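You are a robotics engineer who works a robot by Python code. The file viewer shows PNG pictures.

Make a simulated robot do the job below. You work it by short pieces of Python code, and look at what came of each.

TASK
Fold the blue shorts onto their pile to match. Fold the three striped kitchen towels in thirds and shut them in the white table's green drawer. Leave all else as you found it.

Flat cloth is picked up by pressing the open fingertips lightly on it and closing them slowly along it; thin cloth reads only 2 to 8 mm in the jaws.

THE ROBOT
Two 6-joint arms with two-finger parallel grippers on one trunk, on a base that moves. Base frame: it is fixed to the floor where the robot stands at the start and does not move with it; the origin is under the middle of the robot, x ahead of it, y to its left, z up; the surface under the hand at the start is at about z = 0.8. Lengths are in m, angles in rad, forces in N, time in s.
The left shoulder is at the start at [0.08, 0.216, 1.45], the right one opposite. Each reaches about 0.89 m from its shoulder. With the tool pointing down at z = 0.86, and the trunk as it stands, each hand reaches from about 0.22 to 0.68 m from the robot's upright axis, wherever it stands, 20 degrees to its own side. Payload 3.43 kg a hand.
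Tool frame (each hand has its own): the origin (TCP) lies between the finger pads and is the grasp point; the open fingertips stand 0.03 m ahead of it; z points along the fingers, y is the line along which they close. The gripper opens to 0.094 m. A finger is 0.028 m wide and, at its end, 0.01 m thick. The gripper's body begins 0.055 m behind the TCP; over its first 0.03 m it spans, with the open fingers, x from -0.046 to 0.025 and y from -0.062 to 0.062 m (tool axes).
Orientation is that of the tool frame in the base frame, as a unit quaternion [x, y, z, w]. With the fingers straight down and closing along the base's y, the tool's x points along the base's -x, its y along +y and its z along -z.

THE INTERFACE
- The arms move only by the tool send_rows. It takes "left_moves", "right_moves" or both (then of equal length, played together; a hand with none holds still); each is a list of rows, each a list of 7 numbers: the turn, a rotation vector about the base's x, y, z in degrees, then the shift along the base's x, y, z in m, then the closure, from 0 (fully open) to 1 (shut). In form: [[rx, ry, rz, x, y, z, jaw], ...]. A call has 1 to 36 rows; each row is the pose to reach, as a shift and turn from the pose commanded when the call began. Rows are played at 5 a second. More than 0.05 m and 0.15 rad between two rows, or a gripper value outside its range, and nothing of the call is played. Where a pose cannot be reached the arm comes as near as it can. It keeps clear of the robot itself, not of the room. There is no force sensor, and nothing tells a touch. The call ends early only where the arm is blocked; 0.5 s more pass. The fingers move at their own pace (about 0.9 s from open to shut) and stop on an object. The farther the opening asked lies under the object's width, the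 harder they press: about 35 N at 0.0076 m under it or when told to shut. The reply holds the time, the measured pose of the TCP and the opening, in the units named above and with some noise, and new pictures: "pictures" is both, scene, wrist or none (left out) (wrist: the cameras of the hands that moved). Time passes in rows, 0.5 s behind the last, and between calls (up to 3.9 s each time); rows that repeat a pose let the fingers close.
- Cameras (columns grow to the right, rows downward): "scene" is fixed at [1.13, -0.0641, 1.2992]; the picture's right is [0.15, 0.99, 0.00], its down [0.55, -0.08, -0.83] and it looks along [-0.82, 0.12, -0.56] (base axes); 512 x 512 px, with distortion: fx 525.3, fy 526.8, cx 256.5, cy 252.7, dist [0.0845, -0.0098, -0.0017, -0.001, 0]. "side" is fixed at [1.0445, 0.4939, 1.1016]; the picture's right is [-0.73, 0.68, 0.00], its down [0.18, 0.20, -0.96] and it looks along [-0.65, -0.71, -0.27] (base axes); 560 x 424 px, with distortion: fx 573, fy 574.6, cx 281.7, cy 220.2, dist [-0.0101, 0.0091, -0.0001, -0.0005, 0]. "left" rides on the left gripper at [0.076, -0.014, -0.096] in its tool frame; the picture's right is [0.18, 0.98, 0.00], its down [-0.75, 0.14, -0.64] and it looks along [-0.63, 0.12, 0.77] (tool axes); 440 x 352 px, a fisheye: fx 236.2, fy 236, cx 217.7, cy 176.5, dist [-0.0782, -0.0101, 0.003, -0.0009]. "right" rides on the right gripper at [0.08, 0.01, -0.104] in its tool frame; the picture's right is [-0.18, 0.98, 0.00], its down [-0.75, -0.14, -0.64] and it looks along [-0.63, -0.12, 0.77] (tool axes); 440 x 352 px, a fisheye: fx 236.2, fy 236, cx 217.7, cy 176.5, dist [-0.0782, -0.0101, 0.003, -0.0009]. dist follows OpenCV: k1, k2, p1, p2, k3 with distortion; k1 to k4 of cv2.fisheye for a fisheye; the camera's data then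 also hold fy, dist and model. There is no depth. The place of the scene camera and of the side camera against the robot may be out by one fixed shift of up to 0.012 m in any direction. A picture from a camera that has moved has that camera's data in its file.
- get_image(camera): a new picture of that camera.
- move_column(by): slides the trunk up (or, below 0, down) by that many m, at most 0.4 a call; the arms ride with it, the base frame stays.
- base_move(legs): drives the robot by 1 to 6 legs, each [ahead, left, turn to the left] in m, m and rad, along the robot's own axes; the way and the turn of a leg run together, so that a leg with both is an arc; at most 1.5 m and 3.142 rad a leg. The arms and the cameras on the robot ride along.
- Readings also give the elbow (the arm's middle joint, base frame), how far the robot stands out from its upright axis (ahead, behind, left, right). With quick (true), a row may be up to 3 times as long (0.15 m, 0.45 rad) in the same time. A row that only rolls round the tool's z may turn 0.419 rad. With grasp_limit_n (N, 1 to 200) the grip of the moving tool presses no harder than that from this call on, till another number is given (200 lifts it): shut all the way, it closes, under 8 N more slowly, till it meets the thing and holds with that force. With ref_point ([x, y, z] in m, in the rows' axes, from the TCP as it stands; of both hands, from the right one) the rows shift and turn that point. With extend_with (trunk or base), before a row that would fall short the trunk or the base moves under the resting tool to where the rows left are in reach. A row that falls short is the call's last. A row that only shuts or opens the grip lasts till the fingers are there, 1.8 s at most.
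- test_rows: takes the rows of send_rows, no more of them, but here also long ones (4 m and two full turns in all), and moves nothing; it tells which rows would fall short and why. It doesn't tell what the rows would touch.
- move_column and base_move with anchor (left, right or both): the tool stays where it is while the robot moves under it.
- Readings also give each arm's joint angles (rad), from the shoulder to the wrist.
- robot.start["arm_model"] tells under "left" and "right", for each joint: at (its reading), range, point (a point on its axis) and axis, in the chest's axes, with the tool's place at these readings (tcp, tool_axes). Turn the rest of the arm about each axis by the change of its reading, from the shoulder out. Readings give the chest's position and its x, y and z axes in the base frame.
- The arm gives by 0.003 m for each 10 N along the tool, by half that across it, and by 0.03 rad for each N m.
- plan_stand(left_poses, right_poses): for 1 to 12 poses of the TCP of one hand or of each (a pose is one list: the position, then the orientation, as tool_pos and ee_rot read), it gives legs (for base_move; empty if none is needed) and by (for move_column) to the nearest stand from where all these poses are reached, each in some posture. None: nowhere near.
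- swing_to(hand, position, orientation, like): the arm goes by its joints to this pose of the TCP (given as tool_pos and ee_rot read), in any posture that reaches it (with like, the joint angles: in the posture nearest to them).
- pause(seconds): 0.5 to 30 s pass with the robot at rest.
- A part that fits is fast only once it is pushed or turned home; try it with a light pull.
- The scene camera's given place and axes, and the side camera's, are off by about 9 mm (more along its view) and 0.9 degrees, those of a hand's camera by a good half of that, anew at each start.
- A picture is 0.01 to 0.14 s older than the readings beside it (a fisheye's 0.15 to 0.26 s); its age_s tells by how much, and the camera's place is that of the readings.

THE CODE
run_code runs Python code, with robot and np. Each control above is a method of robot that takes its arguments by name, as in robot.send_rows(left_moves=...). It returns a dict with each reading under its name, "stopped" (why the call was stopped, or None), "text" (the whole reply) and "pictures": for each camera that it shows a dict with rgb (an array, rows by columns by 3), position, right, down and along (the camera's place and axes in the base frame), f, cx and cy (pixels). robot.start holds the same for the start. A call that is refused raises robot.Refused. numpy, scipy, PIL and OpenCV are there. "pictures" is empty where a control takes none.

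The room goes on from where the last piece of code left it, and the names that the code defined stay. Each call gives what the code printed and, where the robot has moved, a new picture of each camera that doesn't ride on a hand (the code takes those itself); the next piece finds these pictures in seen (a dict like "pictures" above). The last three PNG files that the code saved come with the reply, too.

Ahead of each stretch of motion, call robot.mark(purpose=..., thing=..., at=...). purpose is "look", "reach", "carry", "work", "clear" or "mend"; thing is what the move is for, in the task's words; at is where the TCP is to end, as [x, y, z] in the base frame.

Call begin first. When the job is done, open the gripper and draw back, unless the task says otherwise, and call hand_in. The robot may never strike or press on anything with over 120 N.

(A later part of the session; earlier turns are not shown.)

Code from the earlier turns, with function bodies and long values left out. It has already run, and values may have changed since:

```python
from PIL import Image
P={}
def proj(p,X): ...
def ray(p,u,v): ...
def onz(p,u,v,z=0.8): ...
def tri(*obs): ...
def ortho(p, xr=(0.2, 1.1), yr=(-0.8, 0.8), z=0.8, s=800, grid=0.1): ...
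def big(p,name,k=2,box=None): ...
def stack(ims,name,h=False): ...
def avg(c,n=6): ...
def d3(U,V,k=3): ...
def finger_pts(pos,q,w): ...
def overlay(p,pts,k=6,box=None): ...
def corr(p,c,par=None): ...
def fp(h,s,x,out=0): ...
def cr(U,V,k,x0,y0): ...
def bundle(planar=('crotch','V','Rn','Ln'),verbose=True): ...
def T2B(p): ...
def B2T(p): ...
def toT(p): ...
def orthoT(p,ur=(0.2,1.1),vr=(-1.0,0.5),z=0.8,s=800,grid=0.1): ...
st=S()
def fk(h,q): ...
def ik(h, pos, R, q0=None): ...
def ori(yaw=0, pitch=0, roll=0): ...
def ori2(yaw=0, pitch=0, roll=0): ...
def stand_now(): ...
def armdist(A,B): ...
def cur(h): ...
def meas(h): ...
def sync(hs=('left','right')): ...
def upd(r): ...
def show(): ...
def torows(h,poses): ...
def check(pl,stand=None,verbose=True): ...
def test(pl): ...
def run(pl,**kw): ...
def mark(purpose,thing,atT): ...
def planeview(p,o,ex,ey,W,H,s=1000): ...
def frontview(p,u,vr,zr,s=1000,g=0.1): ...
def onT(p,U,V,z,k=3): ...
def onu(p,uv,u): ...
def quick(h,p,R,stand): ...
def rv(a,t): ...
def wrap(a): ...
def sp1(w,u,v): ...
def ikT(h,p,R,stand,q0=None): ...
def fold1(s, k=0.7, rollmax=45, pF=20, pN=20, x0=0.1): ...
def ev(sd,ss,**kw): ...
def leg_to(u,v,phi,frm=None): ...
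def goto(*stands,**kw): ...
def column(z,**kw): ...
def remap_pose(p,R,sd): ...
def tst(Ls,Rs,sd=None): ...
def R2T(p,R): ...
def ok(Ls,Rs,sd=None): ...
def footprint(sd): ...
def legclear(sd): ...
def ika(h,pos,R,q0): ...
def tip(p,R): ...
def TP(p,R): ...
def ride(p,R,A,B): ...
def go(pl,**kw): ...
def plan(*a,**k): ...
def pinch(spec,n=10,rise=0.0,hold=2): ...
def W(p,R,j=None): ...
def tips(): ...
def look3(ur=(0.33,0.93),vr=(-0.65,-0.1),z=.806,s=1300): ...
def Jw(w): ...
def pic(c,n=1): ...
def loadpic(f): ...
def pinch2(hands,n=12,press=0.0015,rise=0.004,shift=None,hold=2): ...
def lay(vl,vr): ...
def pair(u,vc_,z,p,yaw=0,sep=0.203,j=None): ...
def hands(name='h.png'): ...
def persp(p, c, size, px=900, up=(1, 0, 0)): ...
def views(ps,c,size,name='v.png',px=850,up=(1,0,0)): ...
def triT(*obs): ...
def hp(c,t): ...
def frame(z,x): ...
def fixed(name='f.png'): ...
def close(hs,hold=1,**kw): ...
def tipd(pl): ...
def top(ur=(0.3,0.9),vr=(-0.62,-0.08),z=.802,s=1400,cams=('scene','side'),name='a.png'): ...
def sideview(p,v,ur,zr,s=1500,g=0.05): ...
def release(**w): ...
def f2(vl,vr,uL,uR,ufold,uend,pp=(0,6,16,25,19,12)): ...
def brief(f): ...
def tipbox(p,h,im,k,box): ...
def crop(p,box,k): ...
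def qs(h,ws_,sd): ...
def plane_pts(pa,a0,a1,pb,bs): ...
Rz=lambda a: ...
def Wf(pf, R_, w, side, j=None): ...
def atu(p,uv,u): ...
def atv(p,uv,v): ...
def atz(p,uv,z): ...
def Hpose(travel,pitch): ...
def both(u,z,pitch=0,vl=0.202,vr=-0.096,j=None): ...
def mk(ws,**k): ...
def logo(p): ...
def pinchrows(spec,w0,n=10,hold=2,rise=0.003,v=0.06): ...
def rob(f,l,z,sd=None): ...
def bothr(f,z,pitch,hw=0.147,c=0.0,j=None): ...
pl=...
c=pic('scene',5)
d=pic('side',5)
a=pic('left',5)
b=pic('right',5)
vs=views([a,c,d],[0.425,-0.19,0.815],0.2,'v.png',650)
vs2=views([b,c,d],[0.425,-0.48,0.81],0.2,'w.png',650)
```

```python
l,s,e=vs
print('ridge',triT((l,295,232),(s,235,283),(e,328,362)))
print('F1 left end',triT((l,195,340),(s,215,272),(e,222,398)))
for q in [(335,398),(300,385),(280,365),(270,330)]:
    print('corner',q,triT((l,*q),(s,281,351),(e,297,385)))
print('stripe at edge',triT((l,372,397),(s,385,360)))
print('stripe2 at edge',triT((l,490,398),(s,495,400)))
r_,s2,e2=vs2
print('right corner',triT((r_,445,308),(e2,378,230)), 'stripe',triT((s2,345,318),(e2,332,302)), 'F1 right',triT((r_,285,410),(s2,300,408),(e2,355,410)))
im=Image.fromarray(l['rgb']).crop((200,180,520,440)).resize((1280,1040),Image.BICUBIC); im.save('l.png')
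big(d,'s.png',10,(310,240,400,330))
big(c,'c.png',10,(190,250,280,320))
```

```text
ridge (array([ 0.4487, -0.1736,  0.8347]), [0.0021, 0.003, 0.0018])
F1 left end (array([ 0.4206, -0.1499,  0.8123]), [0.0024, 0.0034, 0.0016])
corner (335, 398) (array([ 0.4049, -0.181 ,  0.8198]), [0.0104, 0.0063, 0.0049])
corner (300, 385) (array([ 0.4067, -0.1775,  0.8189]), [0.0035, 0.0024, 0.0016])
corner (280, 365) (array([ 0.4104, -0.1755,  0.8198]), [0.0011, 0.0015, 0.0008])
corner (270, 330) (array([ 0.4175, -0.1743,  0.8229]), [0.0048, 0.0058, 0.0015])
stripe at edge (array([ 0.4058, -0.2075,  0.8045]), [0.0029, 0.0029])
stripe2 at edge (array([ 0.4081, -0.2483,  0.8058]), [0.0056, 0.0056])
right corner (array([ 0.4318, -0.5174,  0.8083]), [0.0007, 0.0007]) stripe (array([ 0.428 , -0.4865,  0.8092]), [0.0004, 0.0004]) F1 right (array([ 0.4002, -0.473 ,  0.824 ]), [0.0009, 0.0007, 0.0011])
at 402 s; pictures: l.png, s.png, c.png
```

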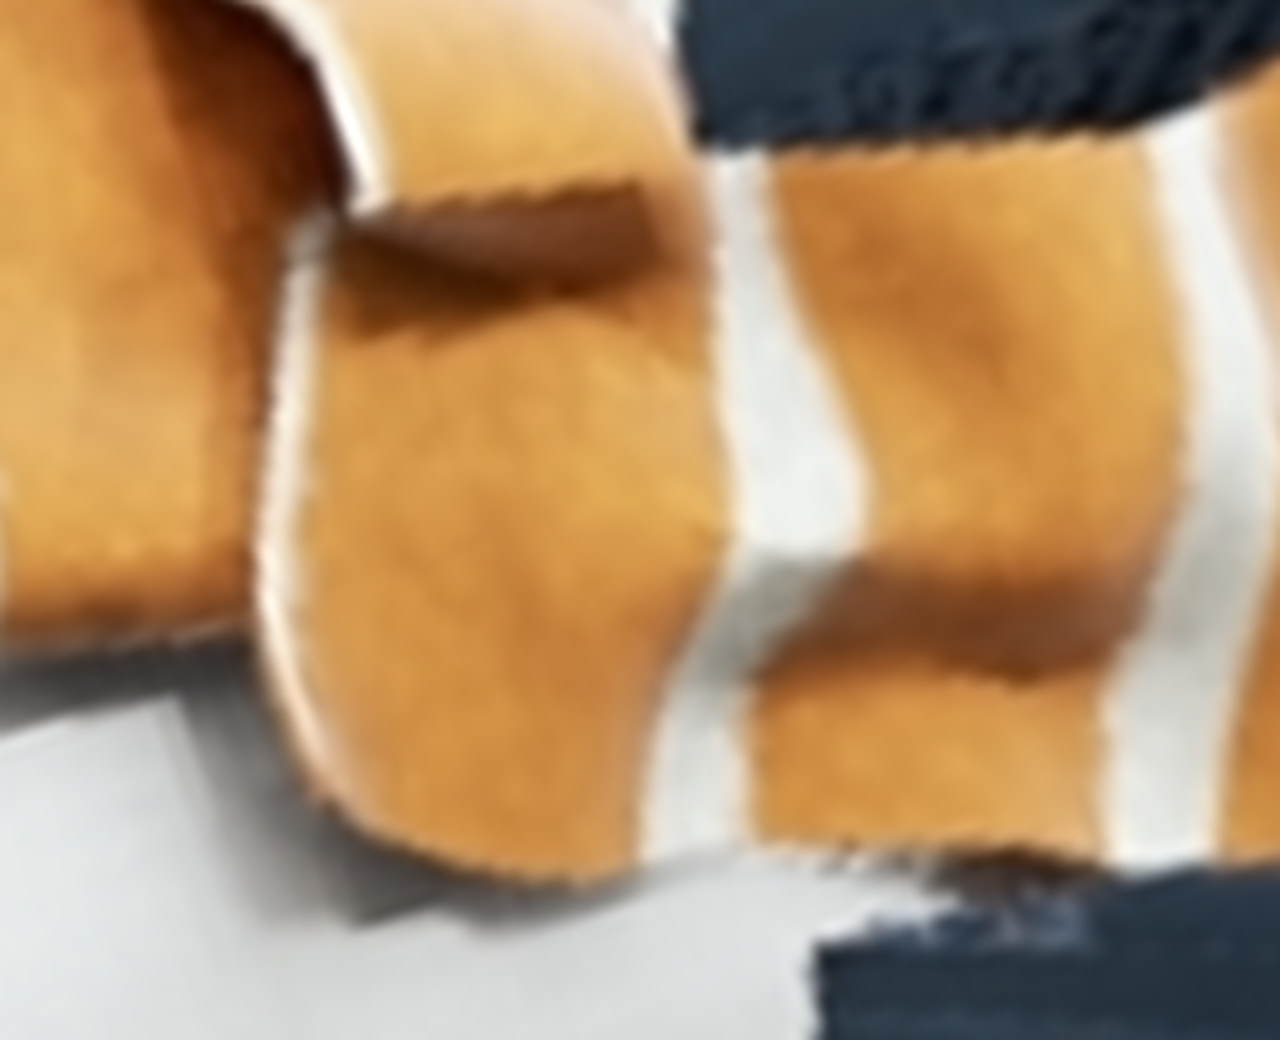

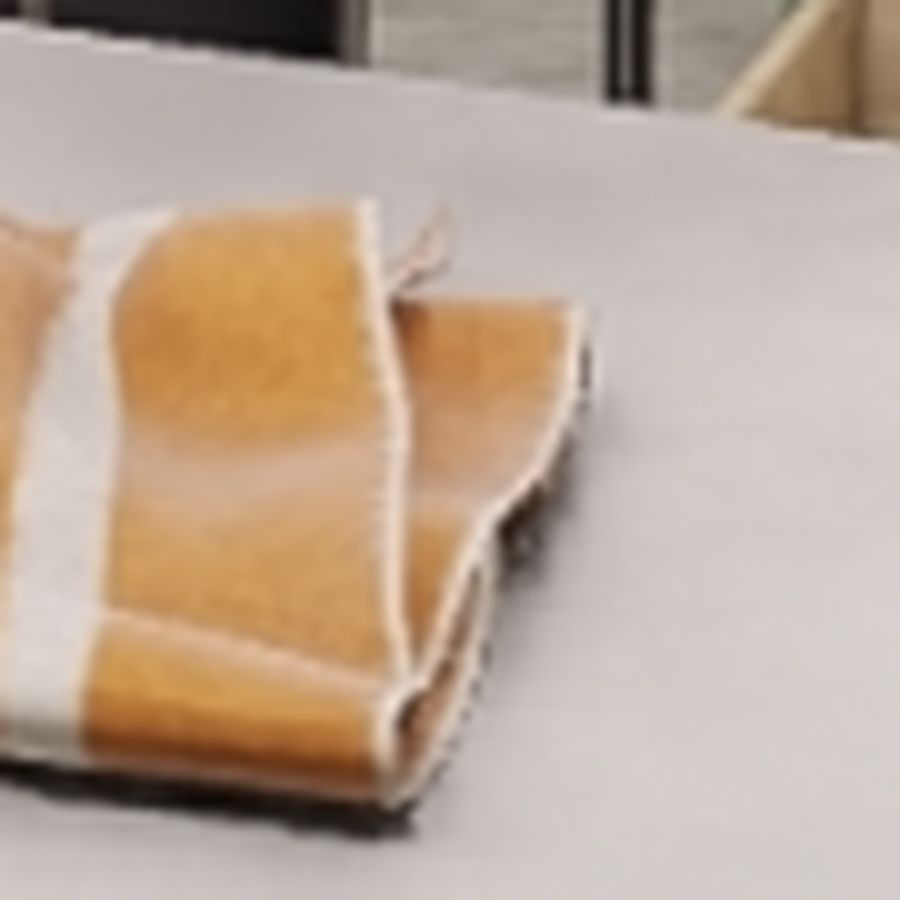

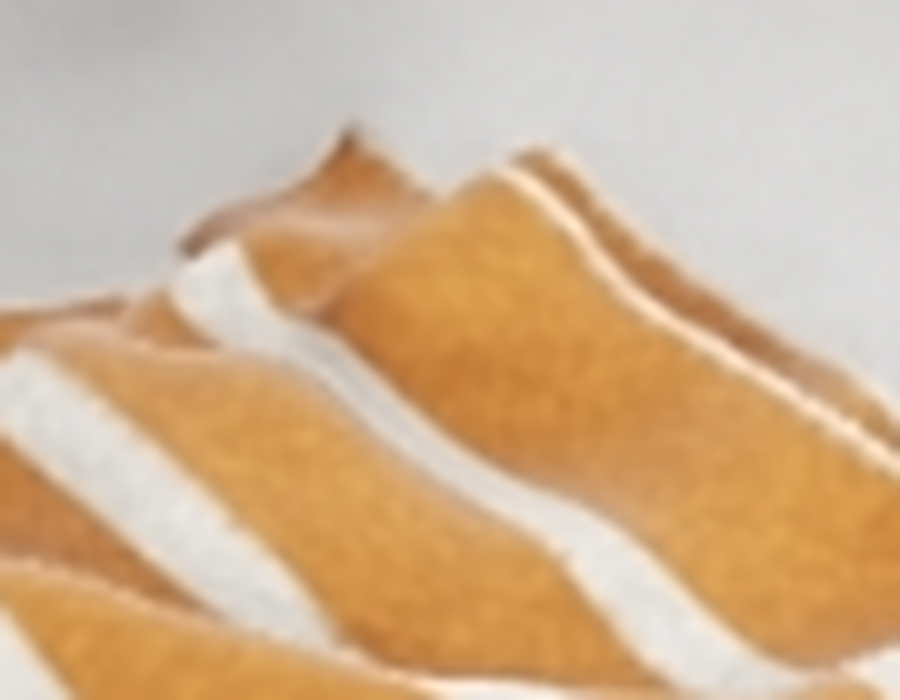

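```python
RL=ori(-90,0); RR=ori(96,-1)
tl=np.array([0.408,-0.192,0.832]); tr=np.array([0.444,-0.506,0.825])
mark('mend','orange striped towel',tip(tr-[0,0,0.024],RR))
pl=plan(L=[W(tl,RL,Jw(0.030))],R=[W(tr,RR,Jw(0.036))],v=0.1)
def closeups(k=5,box=(140,50,300,200),name='h.png',n=3):
    ims=[]
    for h in('left','right'):
        p=pic(h,n); im=Image.fromarray(p['rgb']).crop(box); im=im.resize((im.width*k,im.height*k),Image.BICUBIC); ims.append(tipbox(p,h,im,k,box))
    stack(ims,name,True)
if go(pl):
    tips(); closeups()
    a=P['left']; b=P['right']
    stack([orthoT(a,(0.36,0.50),(-0.27,-0.13),0.808,5000,0.02),orthoT(b,(0.38,0.52),(-0.56,-0.42),0.806,5000,0.02)],'o.png',True); print(logo(b))
```

```text
every row is in reach
t 403.9 stopped None stand [-0.0113 -0.4193  9.5979  1.4606]
left T [ 0.4072 -0.1904  0.8629] err [-0.0008  0.0016  0.0009] rot err 0.2 w 0.0296 q [-0.16  0.06  0.    1.52  0.   -1.58 -1.58]
right T [ 0.4427 -0.5052  0.8559] err [-0.0018  0.0008  0.0009] rot err 0.4 w 0.0365 q [-0.15  0.01  0.    1.56  0.   -1.58 -1.35]
left tip [ 0.4072 -0.1904  0.8329] z [-0.0006 -0.0028 -1.    ] y [ 1.     -0.0028 -0.0006]
right tip [ 0.4424 -0.5052  0.8259] z [-0.01    0.0001 -1.    ] y [-0.9945 -0.1041  0.0099]
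[(np.float64(245.6), np.float64(314.8), 45), (np.float64(211.7), np.float64(316.8), 205)]
at 404 s; pictures: scene, side, h.png, o.png
```

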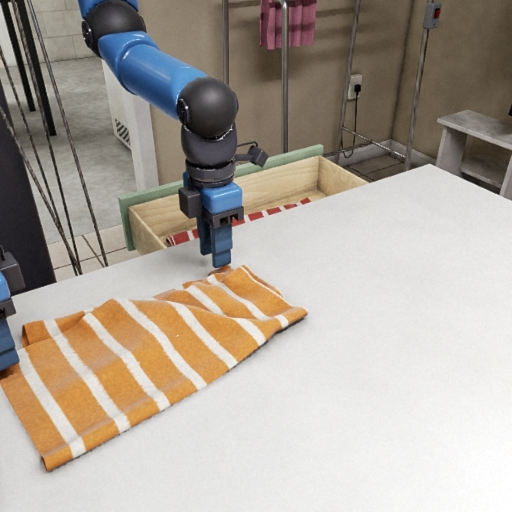

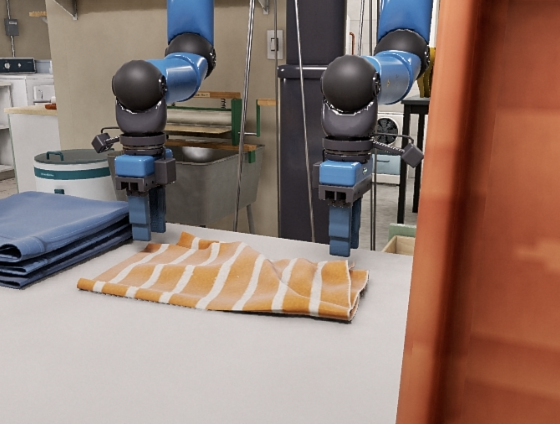

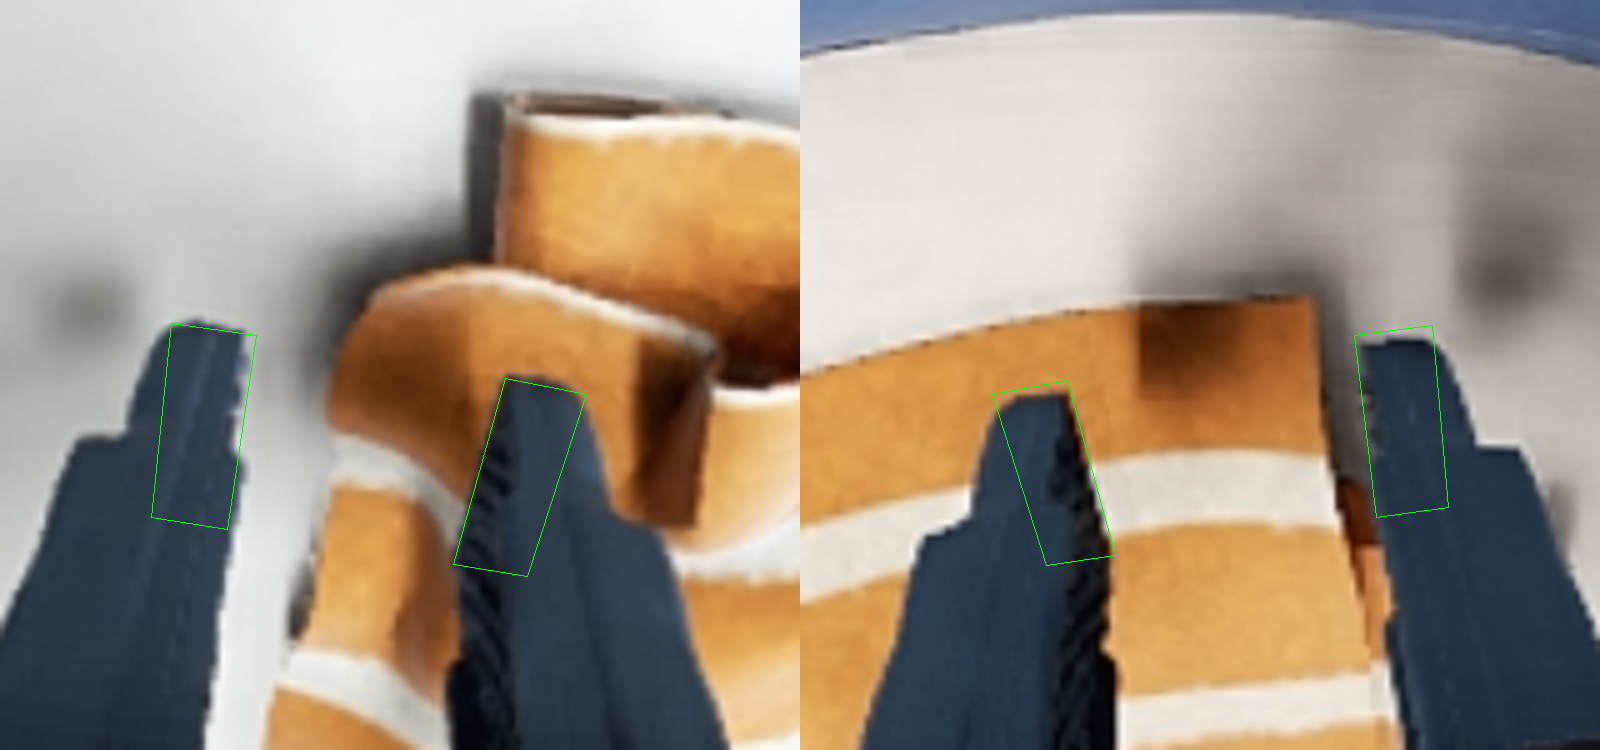

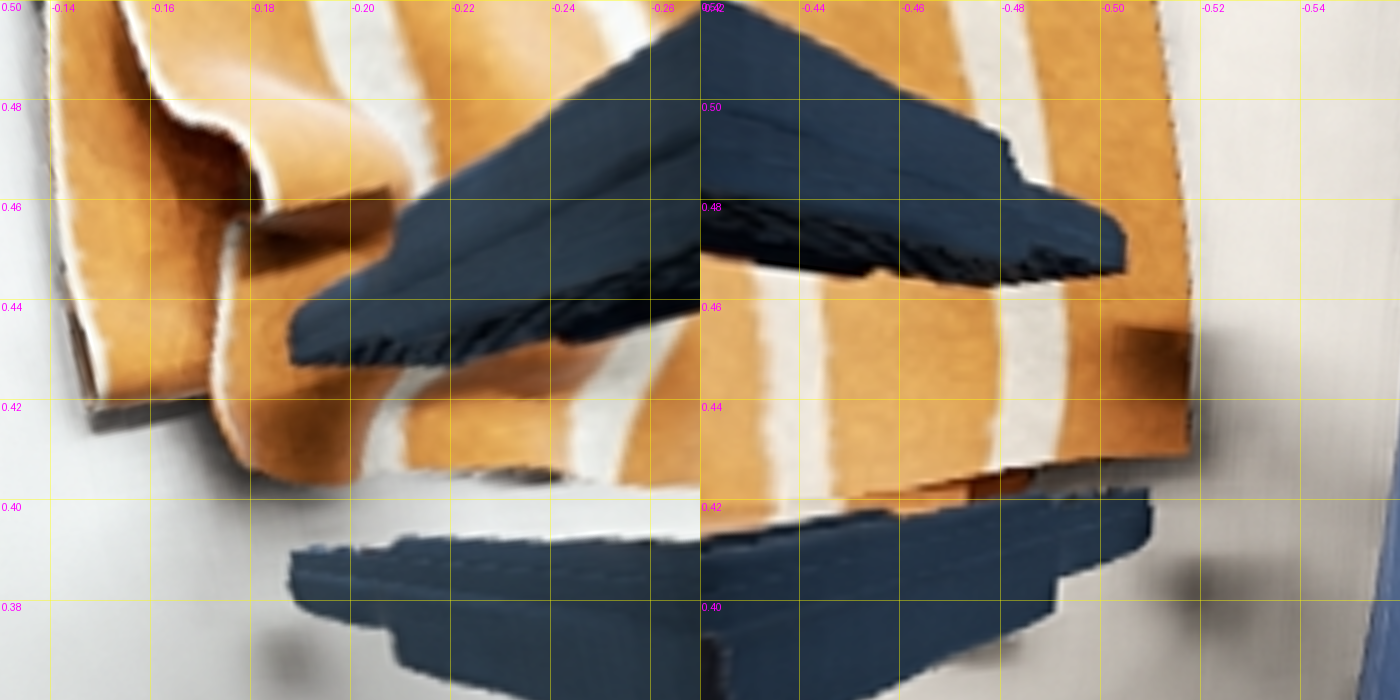

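```python
def pinchrows(spec,n=10,hold=2,rise=0.003,v=0.06,shift={}):
    pl=plan(**{('L' if h=='left' else 'R'):[W(t_,R_)] for h,(t_,R_) in spec.items()},v=v,smooth=0.1)
    for h,(t_,R_) in spec.items():
        p=tip(np.array(t_),R_); j0=st.jaw[h]; rows=[(p,R_,j0)]; d=np.array(shift.get(h,[0,0,0]),float)
        for i in range(1,n+1+hold):
            s=min(1,i/n); s2=np.clip((i-1)/n,0,1)
            rows.append((p+d*s2+[0,0,rise*np.clip((i-n+1)/(hold+1),0,1)],R_,j0+(1-j0)*s))
        pl[h]=pl[h]+rows
    return pl
pl=pinchrows({'left':([0.409,-0.193,0.8010],ori(-90,0)),'right':([0.444,-0.507,0.8000],ori(96,-1.5))},n=9,shift={'left':[0.005,0,0]})
if go(pl): tips(); closeups()
```

```text
every row is in reach
t 414.2 stopped None stand [-0.0113 -0.4193  9.5979  1.4605]
left T [ 0.413  -0.1915  0.8347] err [-0.001   0.0015  0.0007] rot err 0.3 w 0.0011 q [-0.16  0.09  0.    1.4   0.   -1.49 -1.58]
right T [ 0.4439 -0.5059  0.834 ] err [-0.0009  0.0011  0.001 ] rot err 0.1 w 0.0019 q [-0.15  0.04  0.    1.46  0.01 -1.52 -1.36]
left tip [ 0.413  -0.1917  0.8047] z [ 0.0005 -0.0044 -1.    ] y [ 1.     -0.0028  0.0005]
right tip [ 0.4431 -0.506   0.804 ] z [-0.026  -0.0018 -0.9997] y [-0.9943 -0.103   0.0261]
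at 414 s; pictures: scene, side, h.png
```

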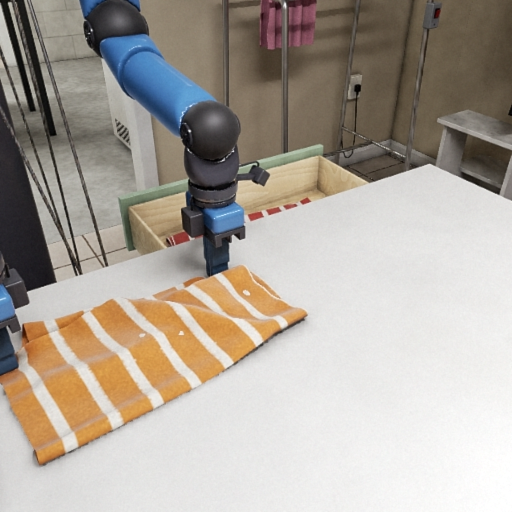

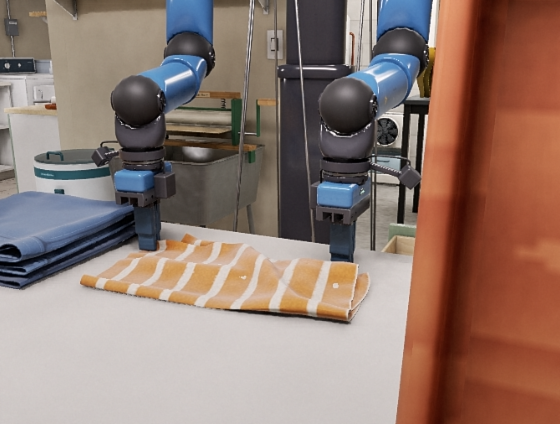

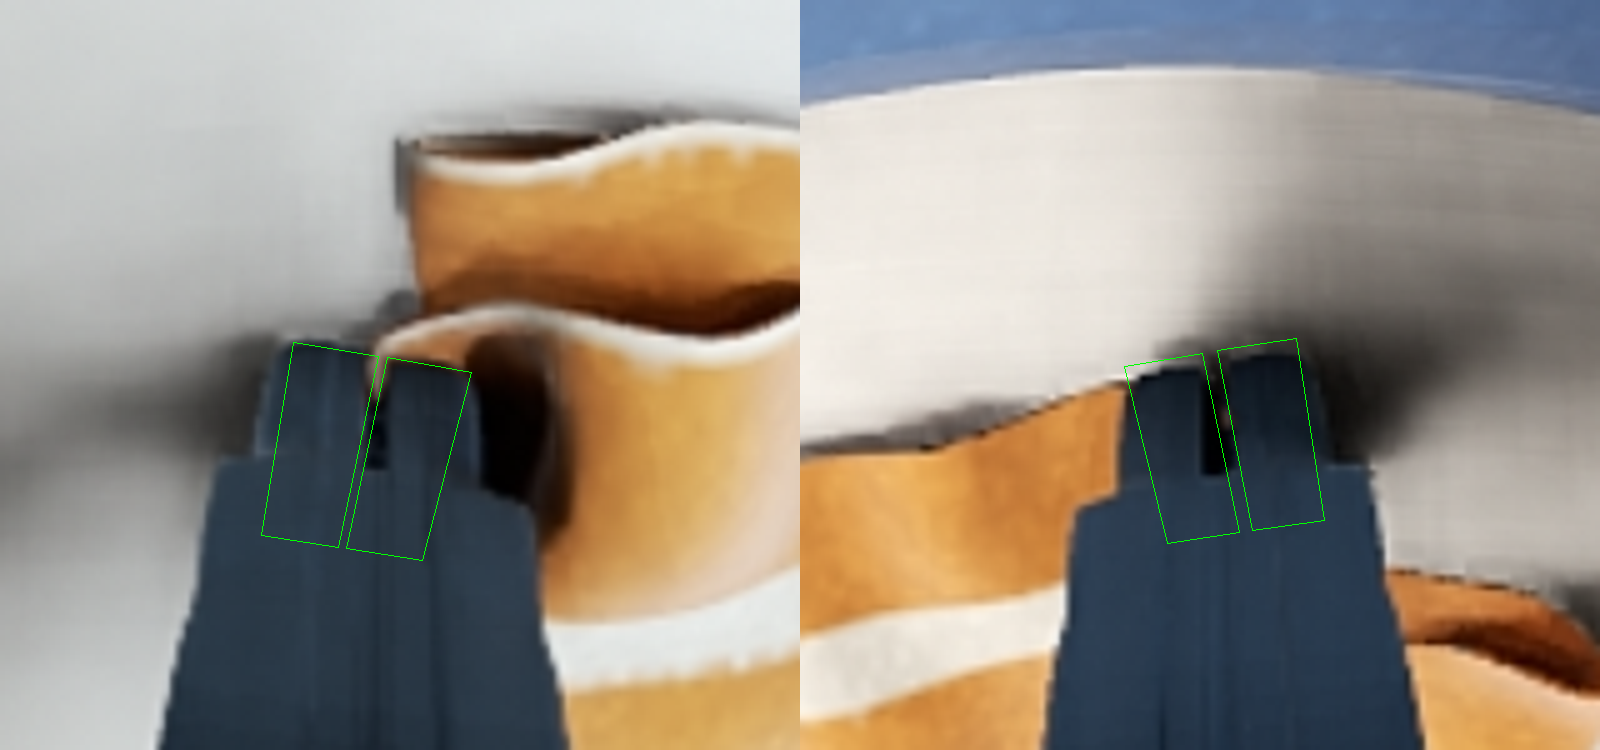

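```python
mark('mend','orange striped towel',[0.80,-0.505,1.38])
pl=plan(L=[W([0.425,-0.188,0.87],ori(-90,4))],R=[W([0.45,-0.507,0.87],ori(94,4))],v=0.1)
if go(pl): tips(); closeups(k=4,box=(120,30,330,220)); fixed('f.png')
```

```text
every row is in reach
t 416.2 stopped None stand [-0.0113 -0.4193  9.5979  1.4606]
left T [ 0.4218 -0.1866  0.9006] err [-0.0011  0.0014  0.0007] rot err 0.1 w 0.0011 q [-0.15  0.06  0.    1.64  0.   -1.63 -1.59]
right T [ 0.4462 -0.5054  0.9008] err [-0.0018  0.0016  0.0009] rot err 0.4 w 0.0019 q [-0.16 -0.03  0.    1.74 -0.03 -1.64 -1.31]
left tip [ 0.4239 -0.1866  0.8707] z [ 0.0676 -0.0008 -0.9977] y [ 0.9977 -0.0011  0.0676]
right tip [ 0.4484 -0.5054  0.8709] z [ 0.076   0.0003 -0.9971] y [-0.9945 -0.0726 -0.0758]
at 416 s; pictures: scene, side, h.png, f.png
```

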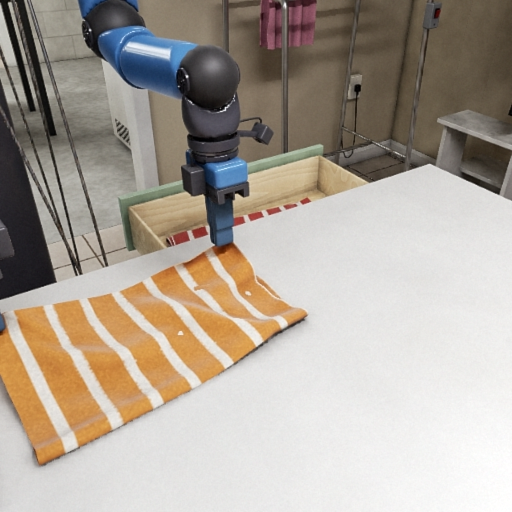

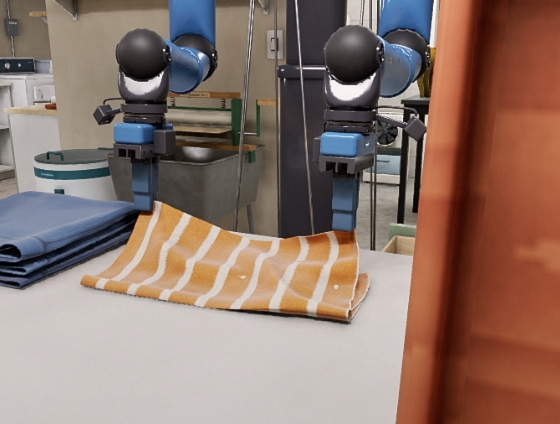

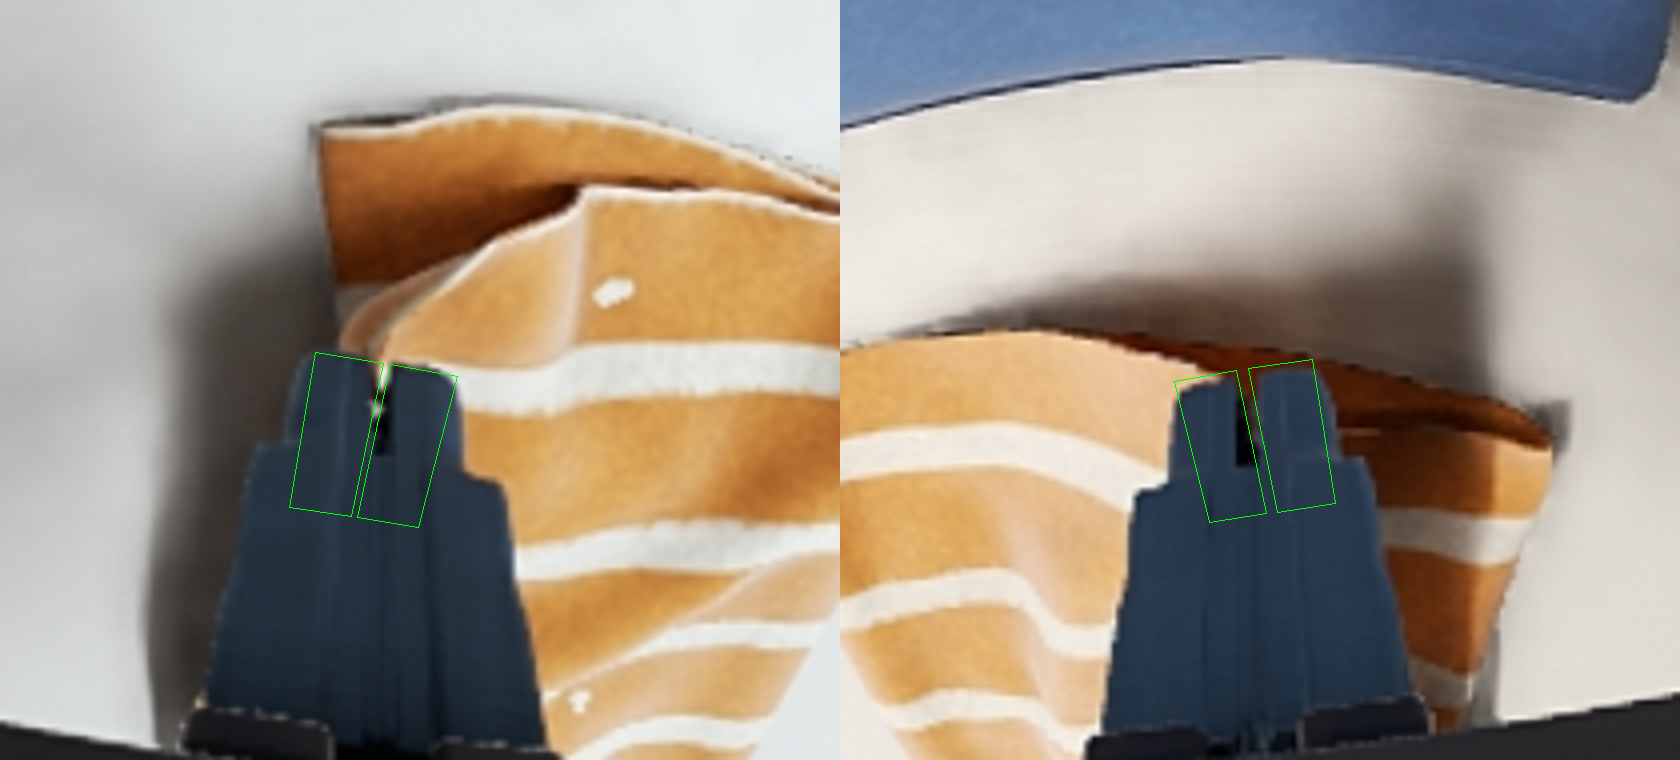

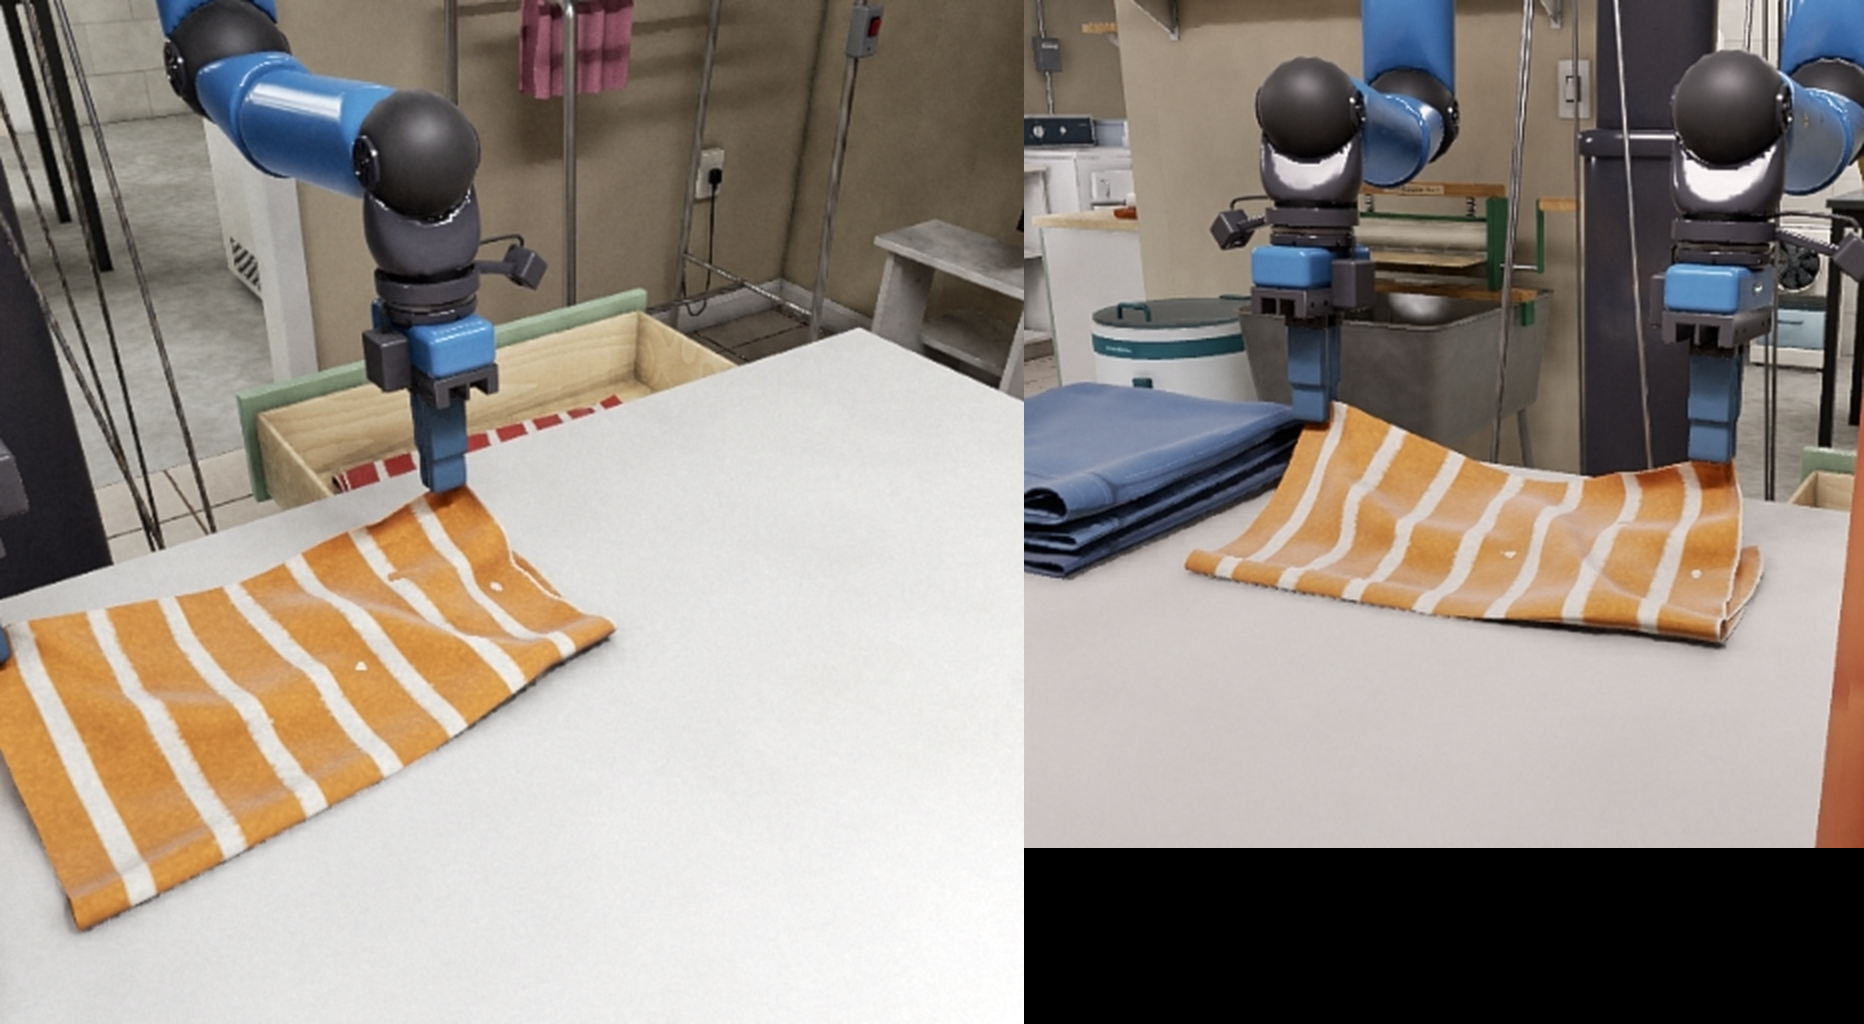

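```python
def bt(u,z,pitch,hw=0.166,c=-0.338,j=None,du=0.0):
    return W([u-du,c+hw,z],ori(-90,pitch),j), W([u+du,c-hw,z],ori(90,pitch),j)
pl=mk([bt(0.50,0.97,12,0.162,-0.343,du=0.008),bt(0.60,1.12,26,0.164),bt(0.70,1.27,36),bt(0.79,1.40,42)],v=0.18); check(pl); print(tipd(pl))
if go(pl): tips(); fixed('f.png'); hands('h.png')
```

```text
rows 21 ik err [0. 0.] at [0 0] arm dist 0.320 at 0 elbow z 1.098 dq 0.10 
  end q {'left': array([-0.13,  1.23,  0.  ,  1.14,  0.02, -1.64, -1.6 ]), 'right': array([-0.05,  1.09,  0.  ,  1.48, -0.15, -1.85, -1.45])}
[0.32  0.321 0.322 0.323 0.324 0.325 0.326 0.326 0.327 0.328 0.329 0.33  0.33  0.331 0.332 0.332 0.332 0.332 0.332 0.332 0.332]
every row is in reach
t 421.5 stopped None stand [-0.0113 -0.4193  9.5979  1.4605]
left T [ 0.7682 -0.1706  1.422 ] err [-0.0017  0.0014 -0.0003] rot err 0.1 w 0.0011 q [-0.13  1.22  0.    1.15  0.03 -1.64 -1.6 ]
right T [ 0.7691 -0.5024  1.4231] err [-0.0008  0.0016  0.0008] rot err 0.1 w 0.0019 q [-0.05  1.09  0.    1.48 -0.15 -1.85 -1.45]
left tip [ 0.7883 -0.1706  1.3997] z [ 0.6695 -0.0008 -0.7428] y [ 0.7428 -0.0016  0.6695]
right tip [ 0.7892 -0.5024  1.4008] z [ 0.6687  0.0007 -0.7435] y [-0.7435  0.0022 -0.6687]
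at 424 s; pictures: scene, side, f.png, h.png
```

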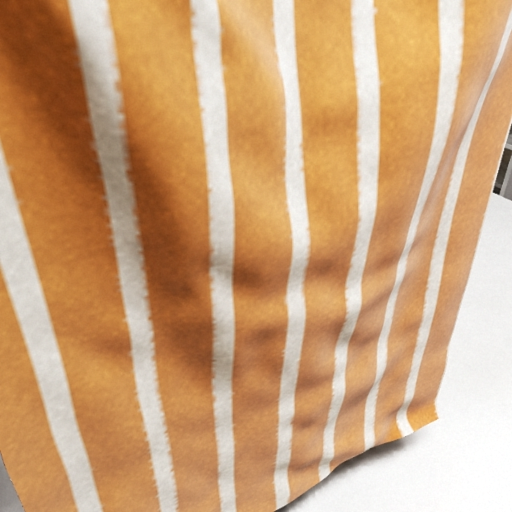

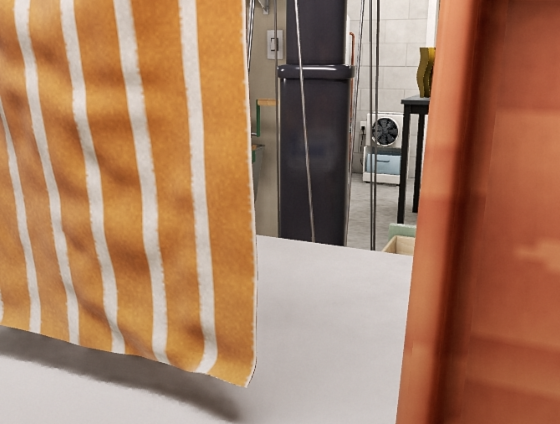

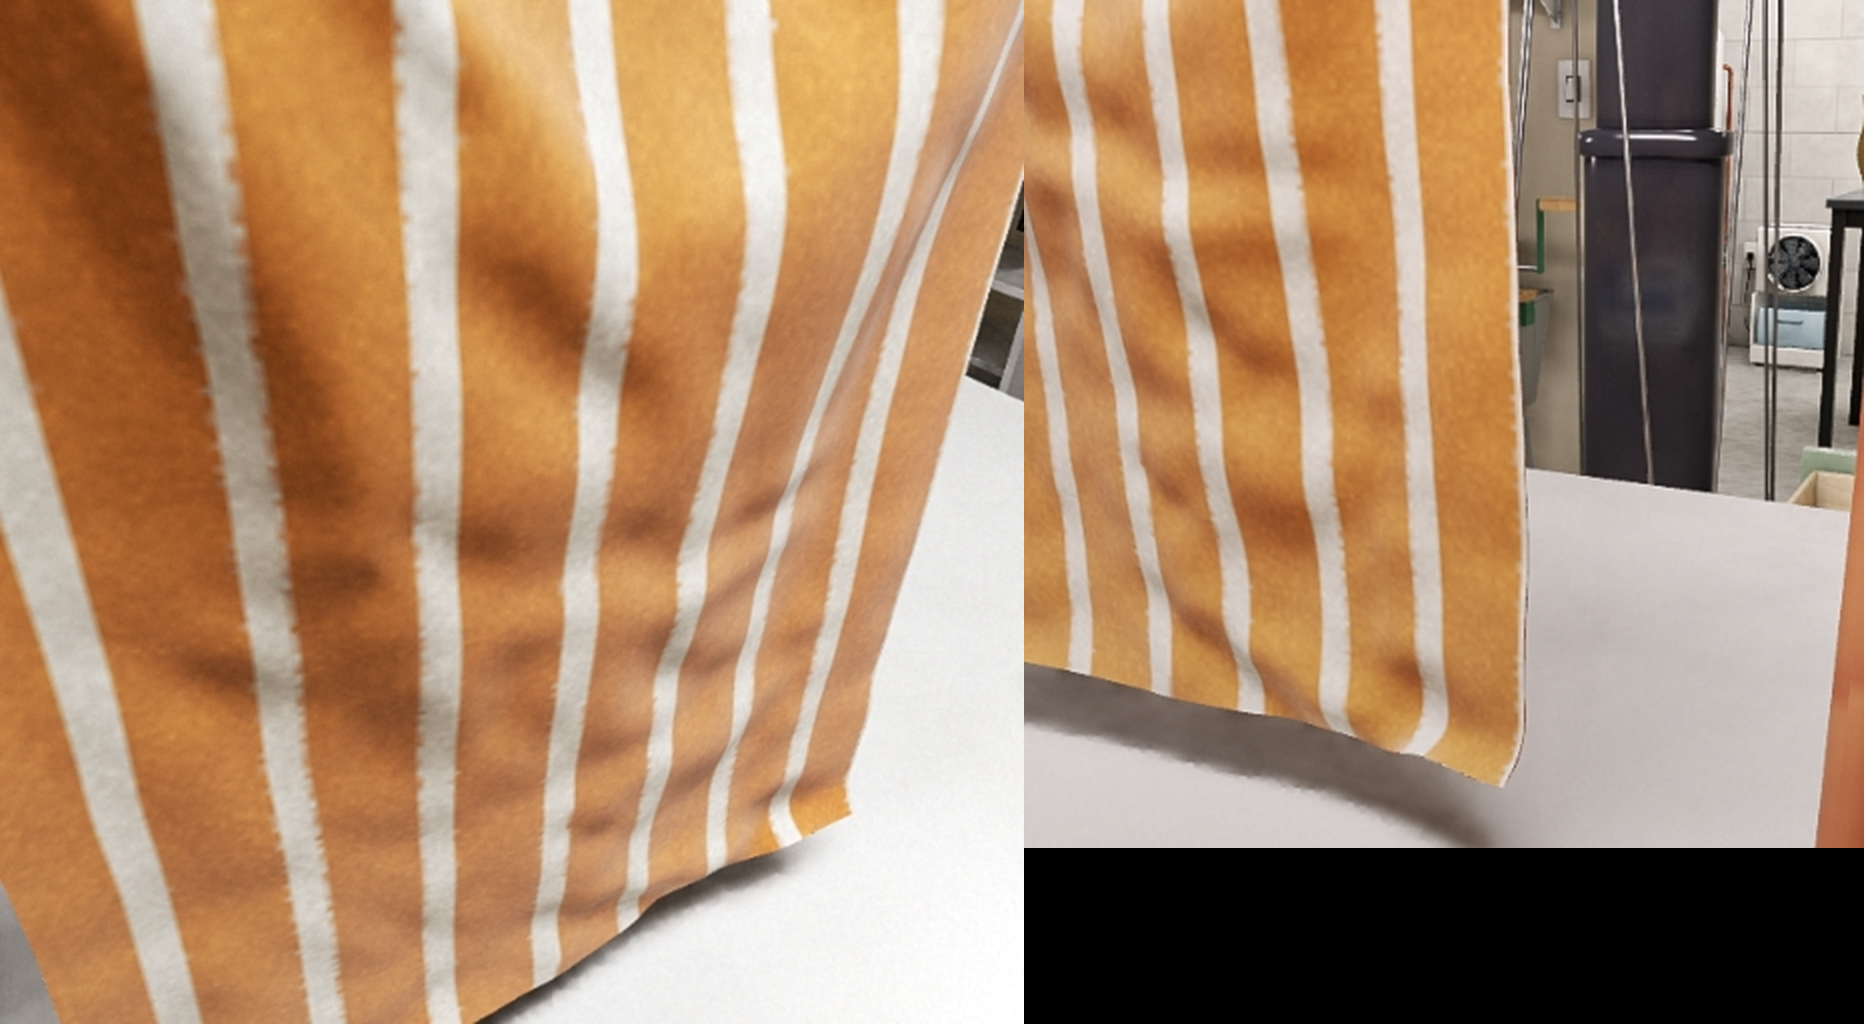

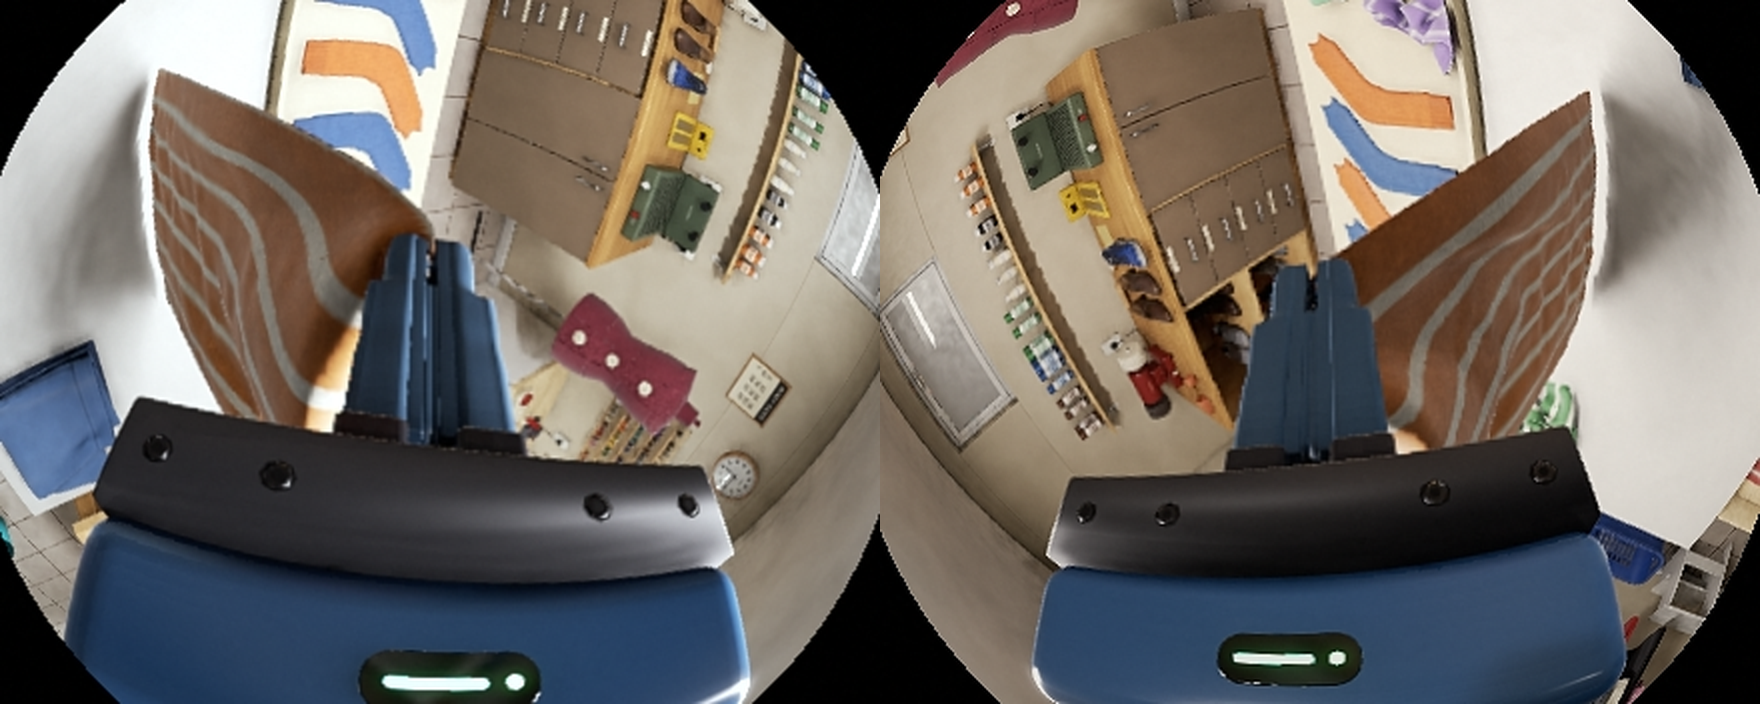

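```python
c=pic('scene',3); d=pic('side',3); a=pic('left',3); b=pic('right',3)
print('left corner',triT((c,425,408),(d,248,387)),triT((c,425,408),(d,248,387),(a,80,35)))
for cs,ds in [((394,424),(198,376)),((358,436),(161,364)),((314,463),(114,355)),((272,490),(68,346))]:
    print(triT((c,*cs),(d,*ds)))
for z in (0.83,0.84,0.85): print(atz(b,(355,46),z))
```

```text
left corner (array([ 0.7917, -0.1472,  0.8462]), [0.005, 0.005]) (array([ 0.7948, -0.1467,  0.8481]), [0.0063, 0.0045, 0.0029])
(array([ 0.7929, -0.1921,  0.8481]), [0.0072, 0.0072])
(array([ 0.7861, -0.233 ,  0.8475]), [0.0087, 0.0087])
(array([ 0.785 , -0.2858,  0.8436]), [0.0086, 0.0086])
(array([ 0.7886, -0.3355,  0.8447]), [0.01, 0.01])
[ 0.8039 -0.502   0.83  ]
[ 0.8022 -0.5033  0.84  ]
[ 0.8005 -0.5045  0.85  ]
at 424 s; pictures: none, as the robot has not moved
```

```python
mark('work','orange striped towel',[0.565,-0.504,0.84])
pl=mk([bt(0.785,1.362,41,0.168),bt(0.705,1.325,38,0.168),bt(0.62,1.263,35,0.168),bt(0.49,1.137,29,0.168),bt(0.405,1.045,22,0.168)],v=[0.1,0.14,0.16,0.16,0.14]); check(pl)
if go(pl):
    tips(); top((0.3,0.9),(-0.6,-0.08),0.802,1500,name='a.png'); hands('h.png')
```

```text
rows 21 ik err [0.004  0.0271] at [11 10] arm dist 0.332 at 0 elbow z 1.097 dq 0.12 
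  end q {'left': array([-0.09, -0.06,  0.  ,  2.3 ,  0.03, -1.85, -1.64]), 'right': array([-0.32, -0.19,  0.  ,  2.42, -0.18, -1.88, -1.17])}
right hand would fall short: row 7, 8, 9, 10, 11, 12, 13, 14, 15, 16, 17, 18, 19 (row 7: joint 5 at its end (1 is at the shoulder); short by 0.016 m and 0.017 rad; another posture of the arm reaches the last pose; with extend_with the robot looks for a place from which the rows are in reach)
rows 21 ik err [0.004  0.0271] at [11 10] arm dist 0.332 at 0 elbow z 1.097 dq 0.12 
  end q {'left': array([-0.09, -0.06,  0.  ,  2.3 ,  0.03, -1.85, -1.64]), 'right': array([-0.32, -0.19,  0.  ,  2.42, -0.18, -1.88, -1.17])}
NOT RUN
at 424 s; pictures: scene, side
```

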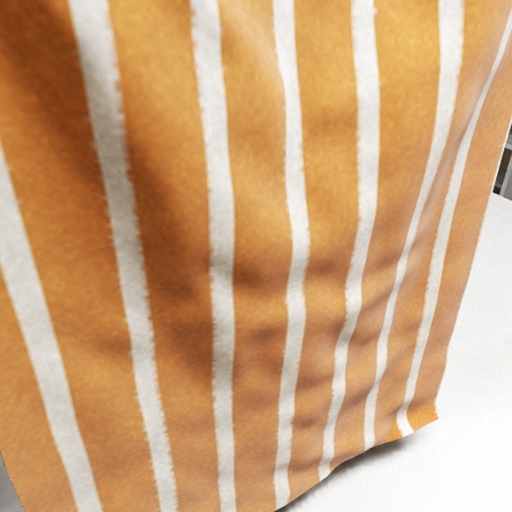

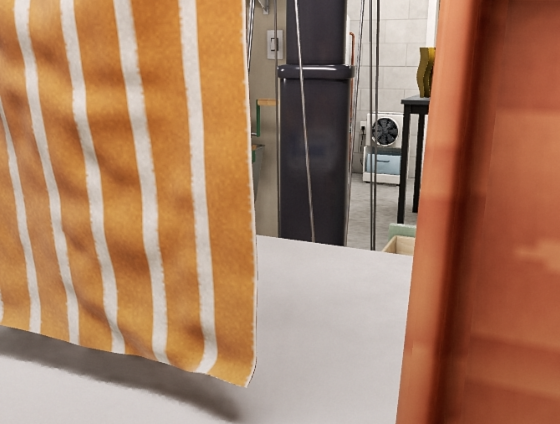

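```python
wsl=[bt(0.785,1.362,44,0.168),bt(0.705,1.325,47,0.168),bt(0.62,1.263,47,0.168),bt(0.49,1.137,37,0.168),bt(0.405,1.045,27,0.168)]
pl=mk(wsl,v=[0.1,0.14,0.16,0.16,0.14]); check(pl)
full=mk(wsl+[bt(0.365,0.985,18,0.168),bt(0.42,0.945,10,0.168),bt(0.57,0.815,-3,0.168)],v=0.15); r=test(full)
if 'every row' in r['text'] and go(pl):
    tips(); top((0.3,0.9),(-0.6,-0.08),0.802,1500,name='a.png'); hands('h.png')
```

```text
rows 21 ik err [0. 0.] at [0 0] arm dist 0.332 at 0 elbow z 1.096 dq 0.14 
  end q {'left': array([-0.08, -0.13,  0.  ,  2.33,  0.04, -1.73, -1.64]), 'right': array([-0.36, -0.25,  0.  ,  2.44, -0.23, -1.77, -1.14])}
every row is in reach
every row is in reach
t 428.5 stopped None stand [-0.0113 -0.4193  9.5979  1.4606]
left T [ 0.3895 -0.1688  1.0722] err [-0.0019  0.0012  0.0005] rot err 0.1 w 0.0011 q [-0.08 -0.13  0.    2.34  0.04 -1.74 -1.65]
right T [ 0.3901 -0.505   1.0721] err [-0.0013  0.001   0.0004] rot err 0.4 w 0.0019 q [-0.37 -0.26  0.    2.44 -0.25 -1.77 -1.13]
left tip [ 0.4031 -0.1688  1.0455] z [ 0.4548 -0.0003 -0.8906] y [ 0.8906 -0.0015  0.4548]
right tip [ 0.4038 -0.5051  1.0454] z [ 0.4591 -0.0041 -0.8884] y [-0.8884  0.0006 -0.4591]
at 429 s; pictures: scene, side, a.png, h.png
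```

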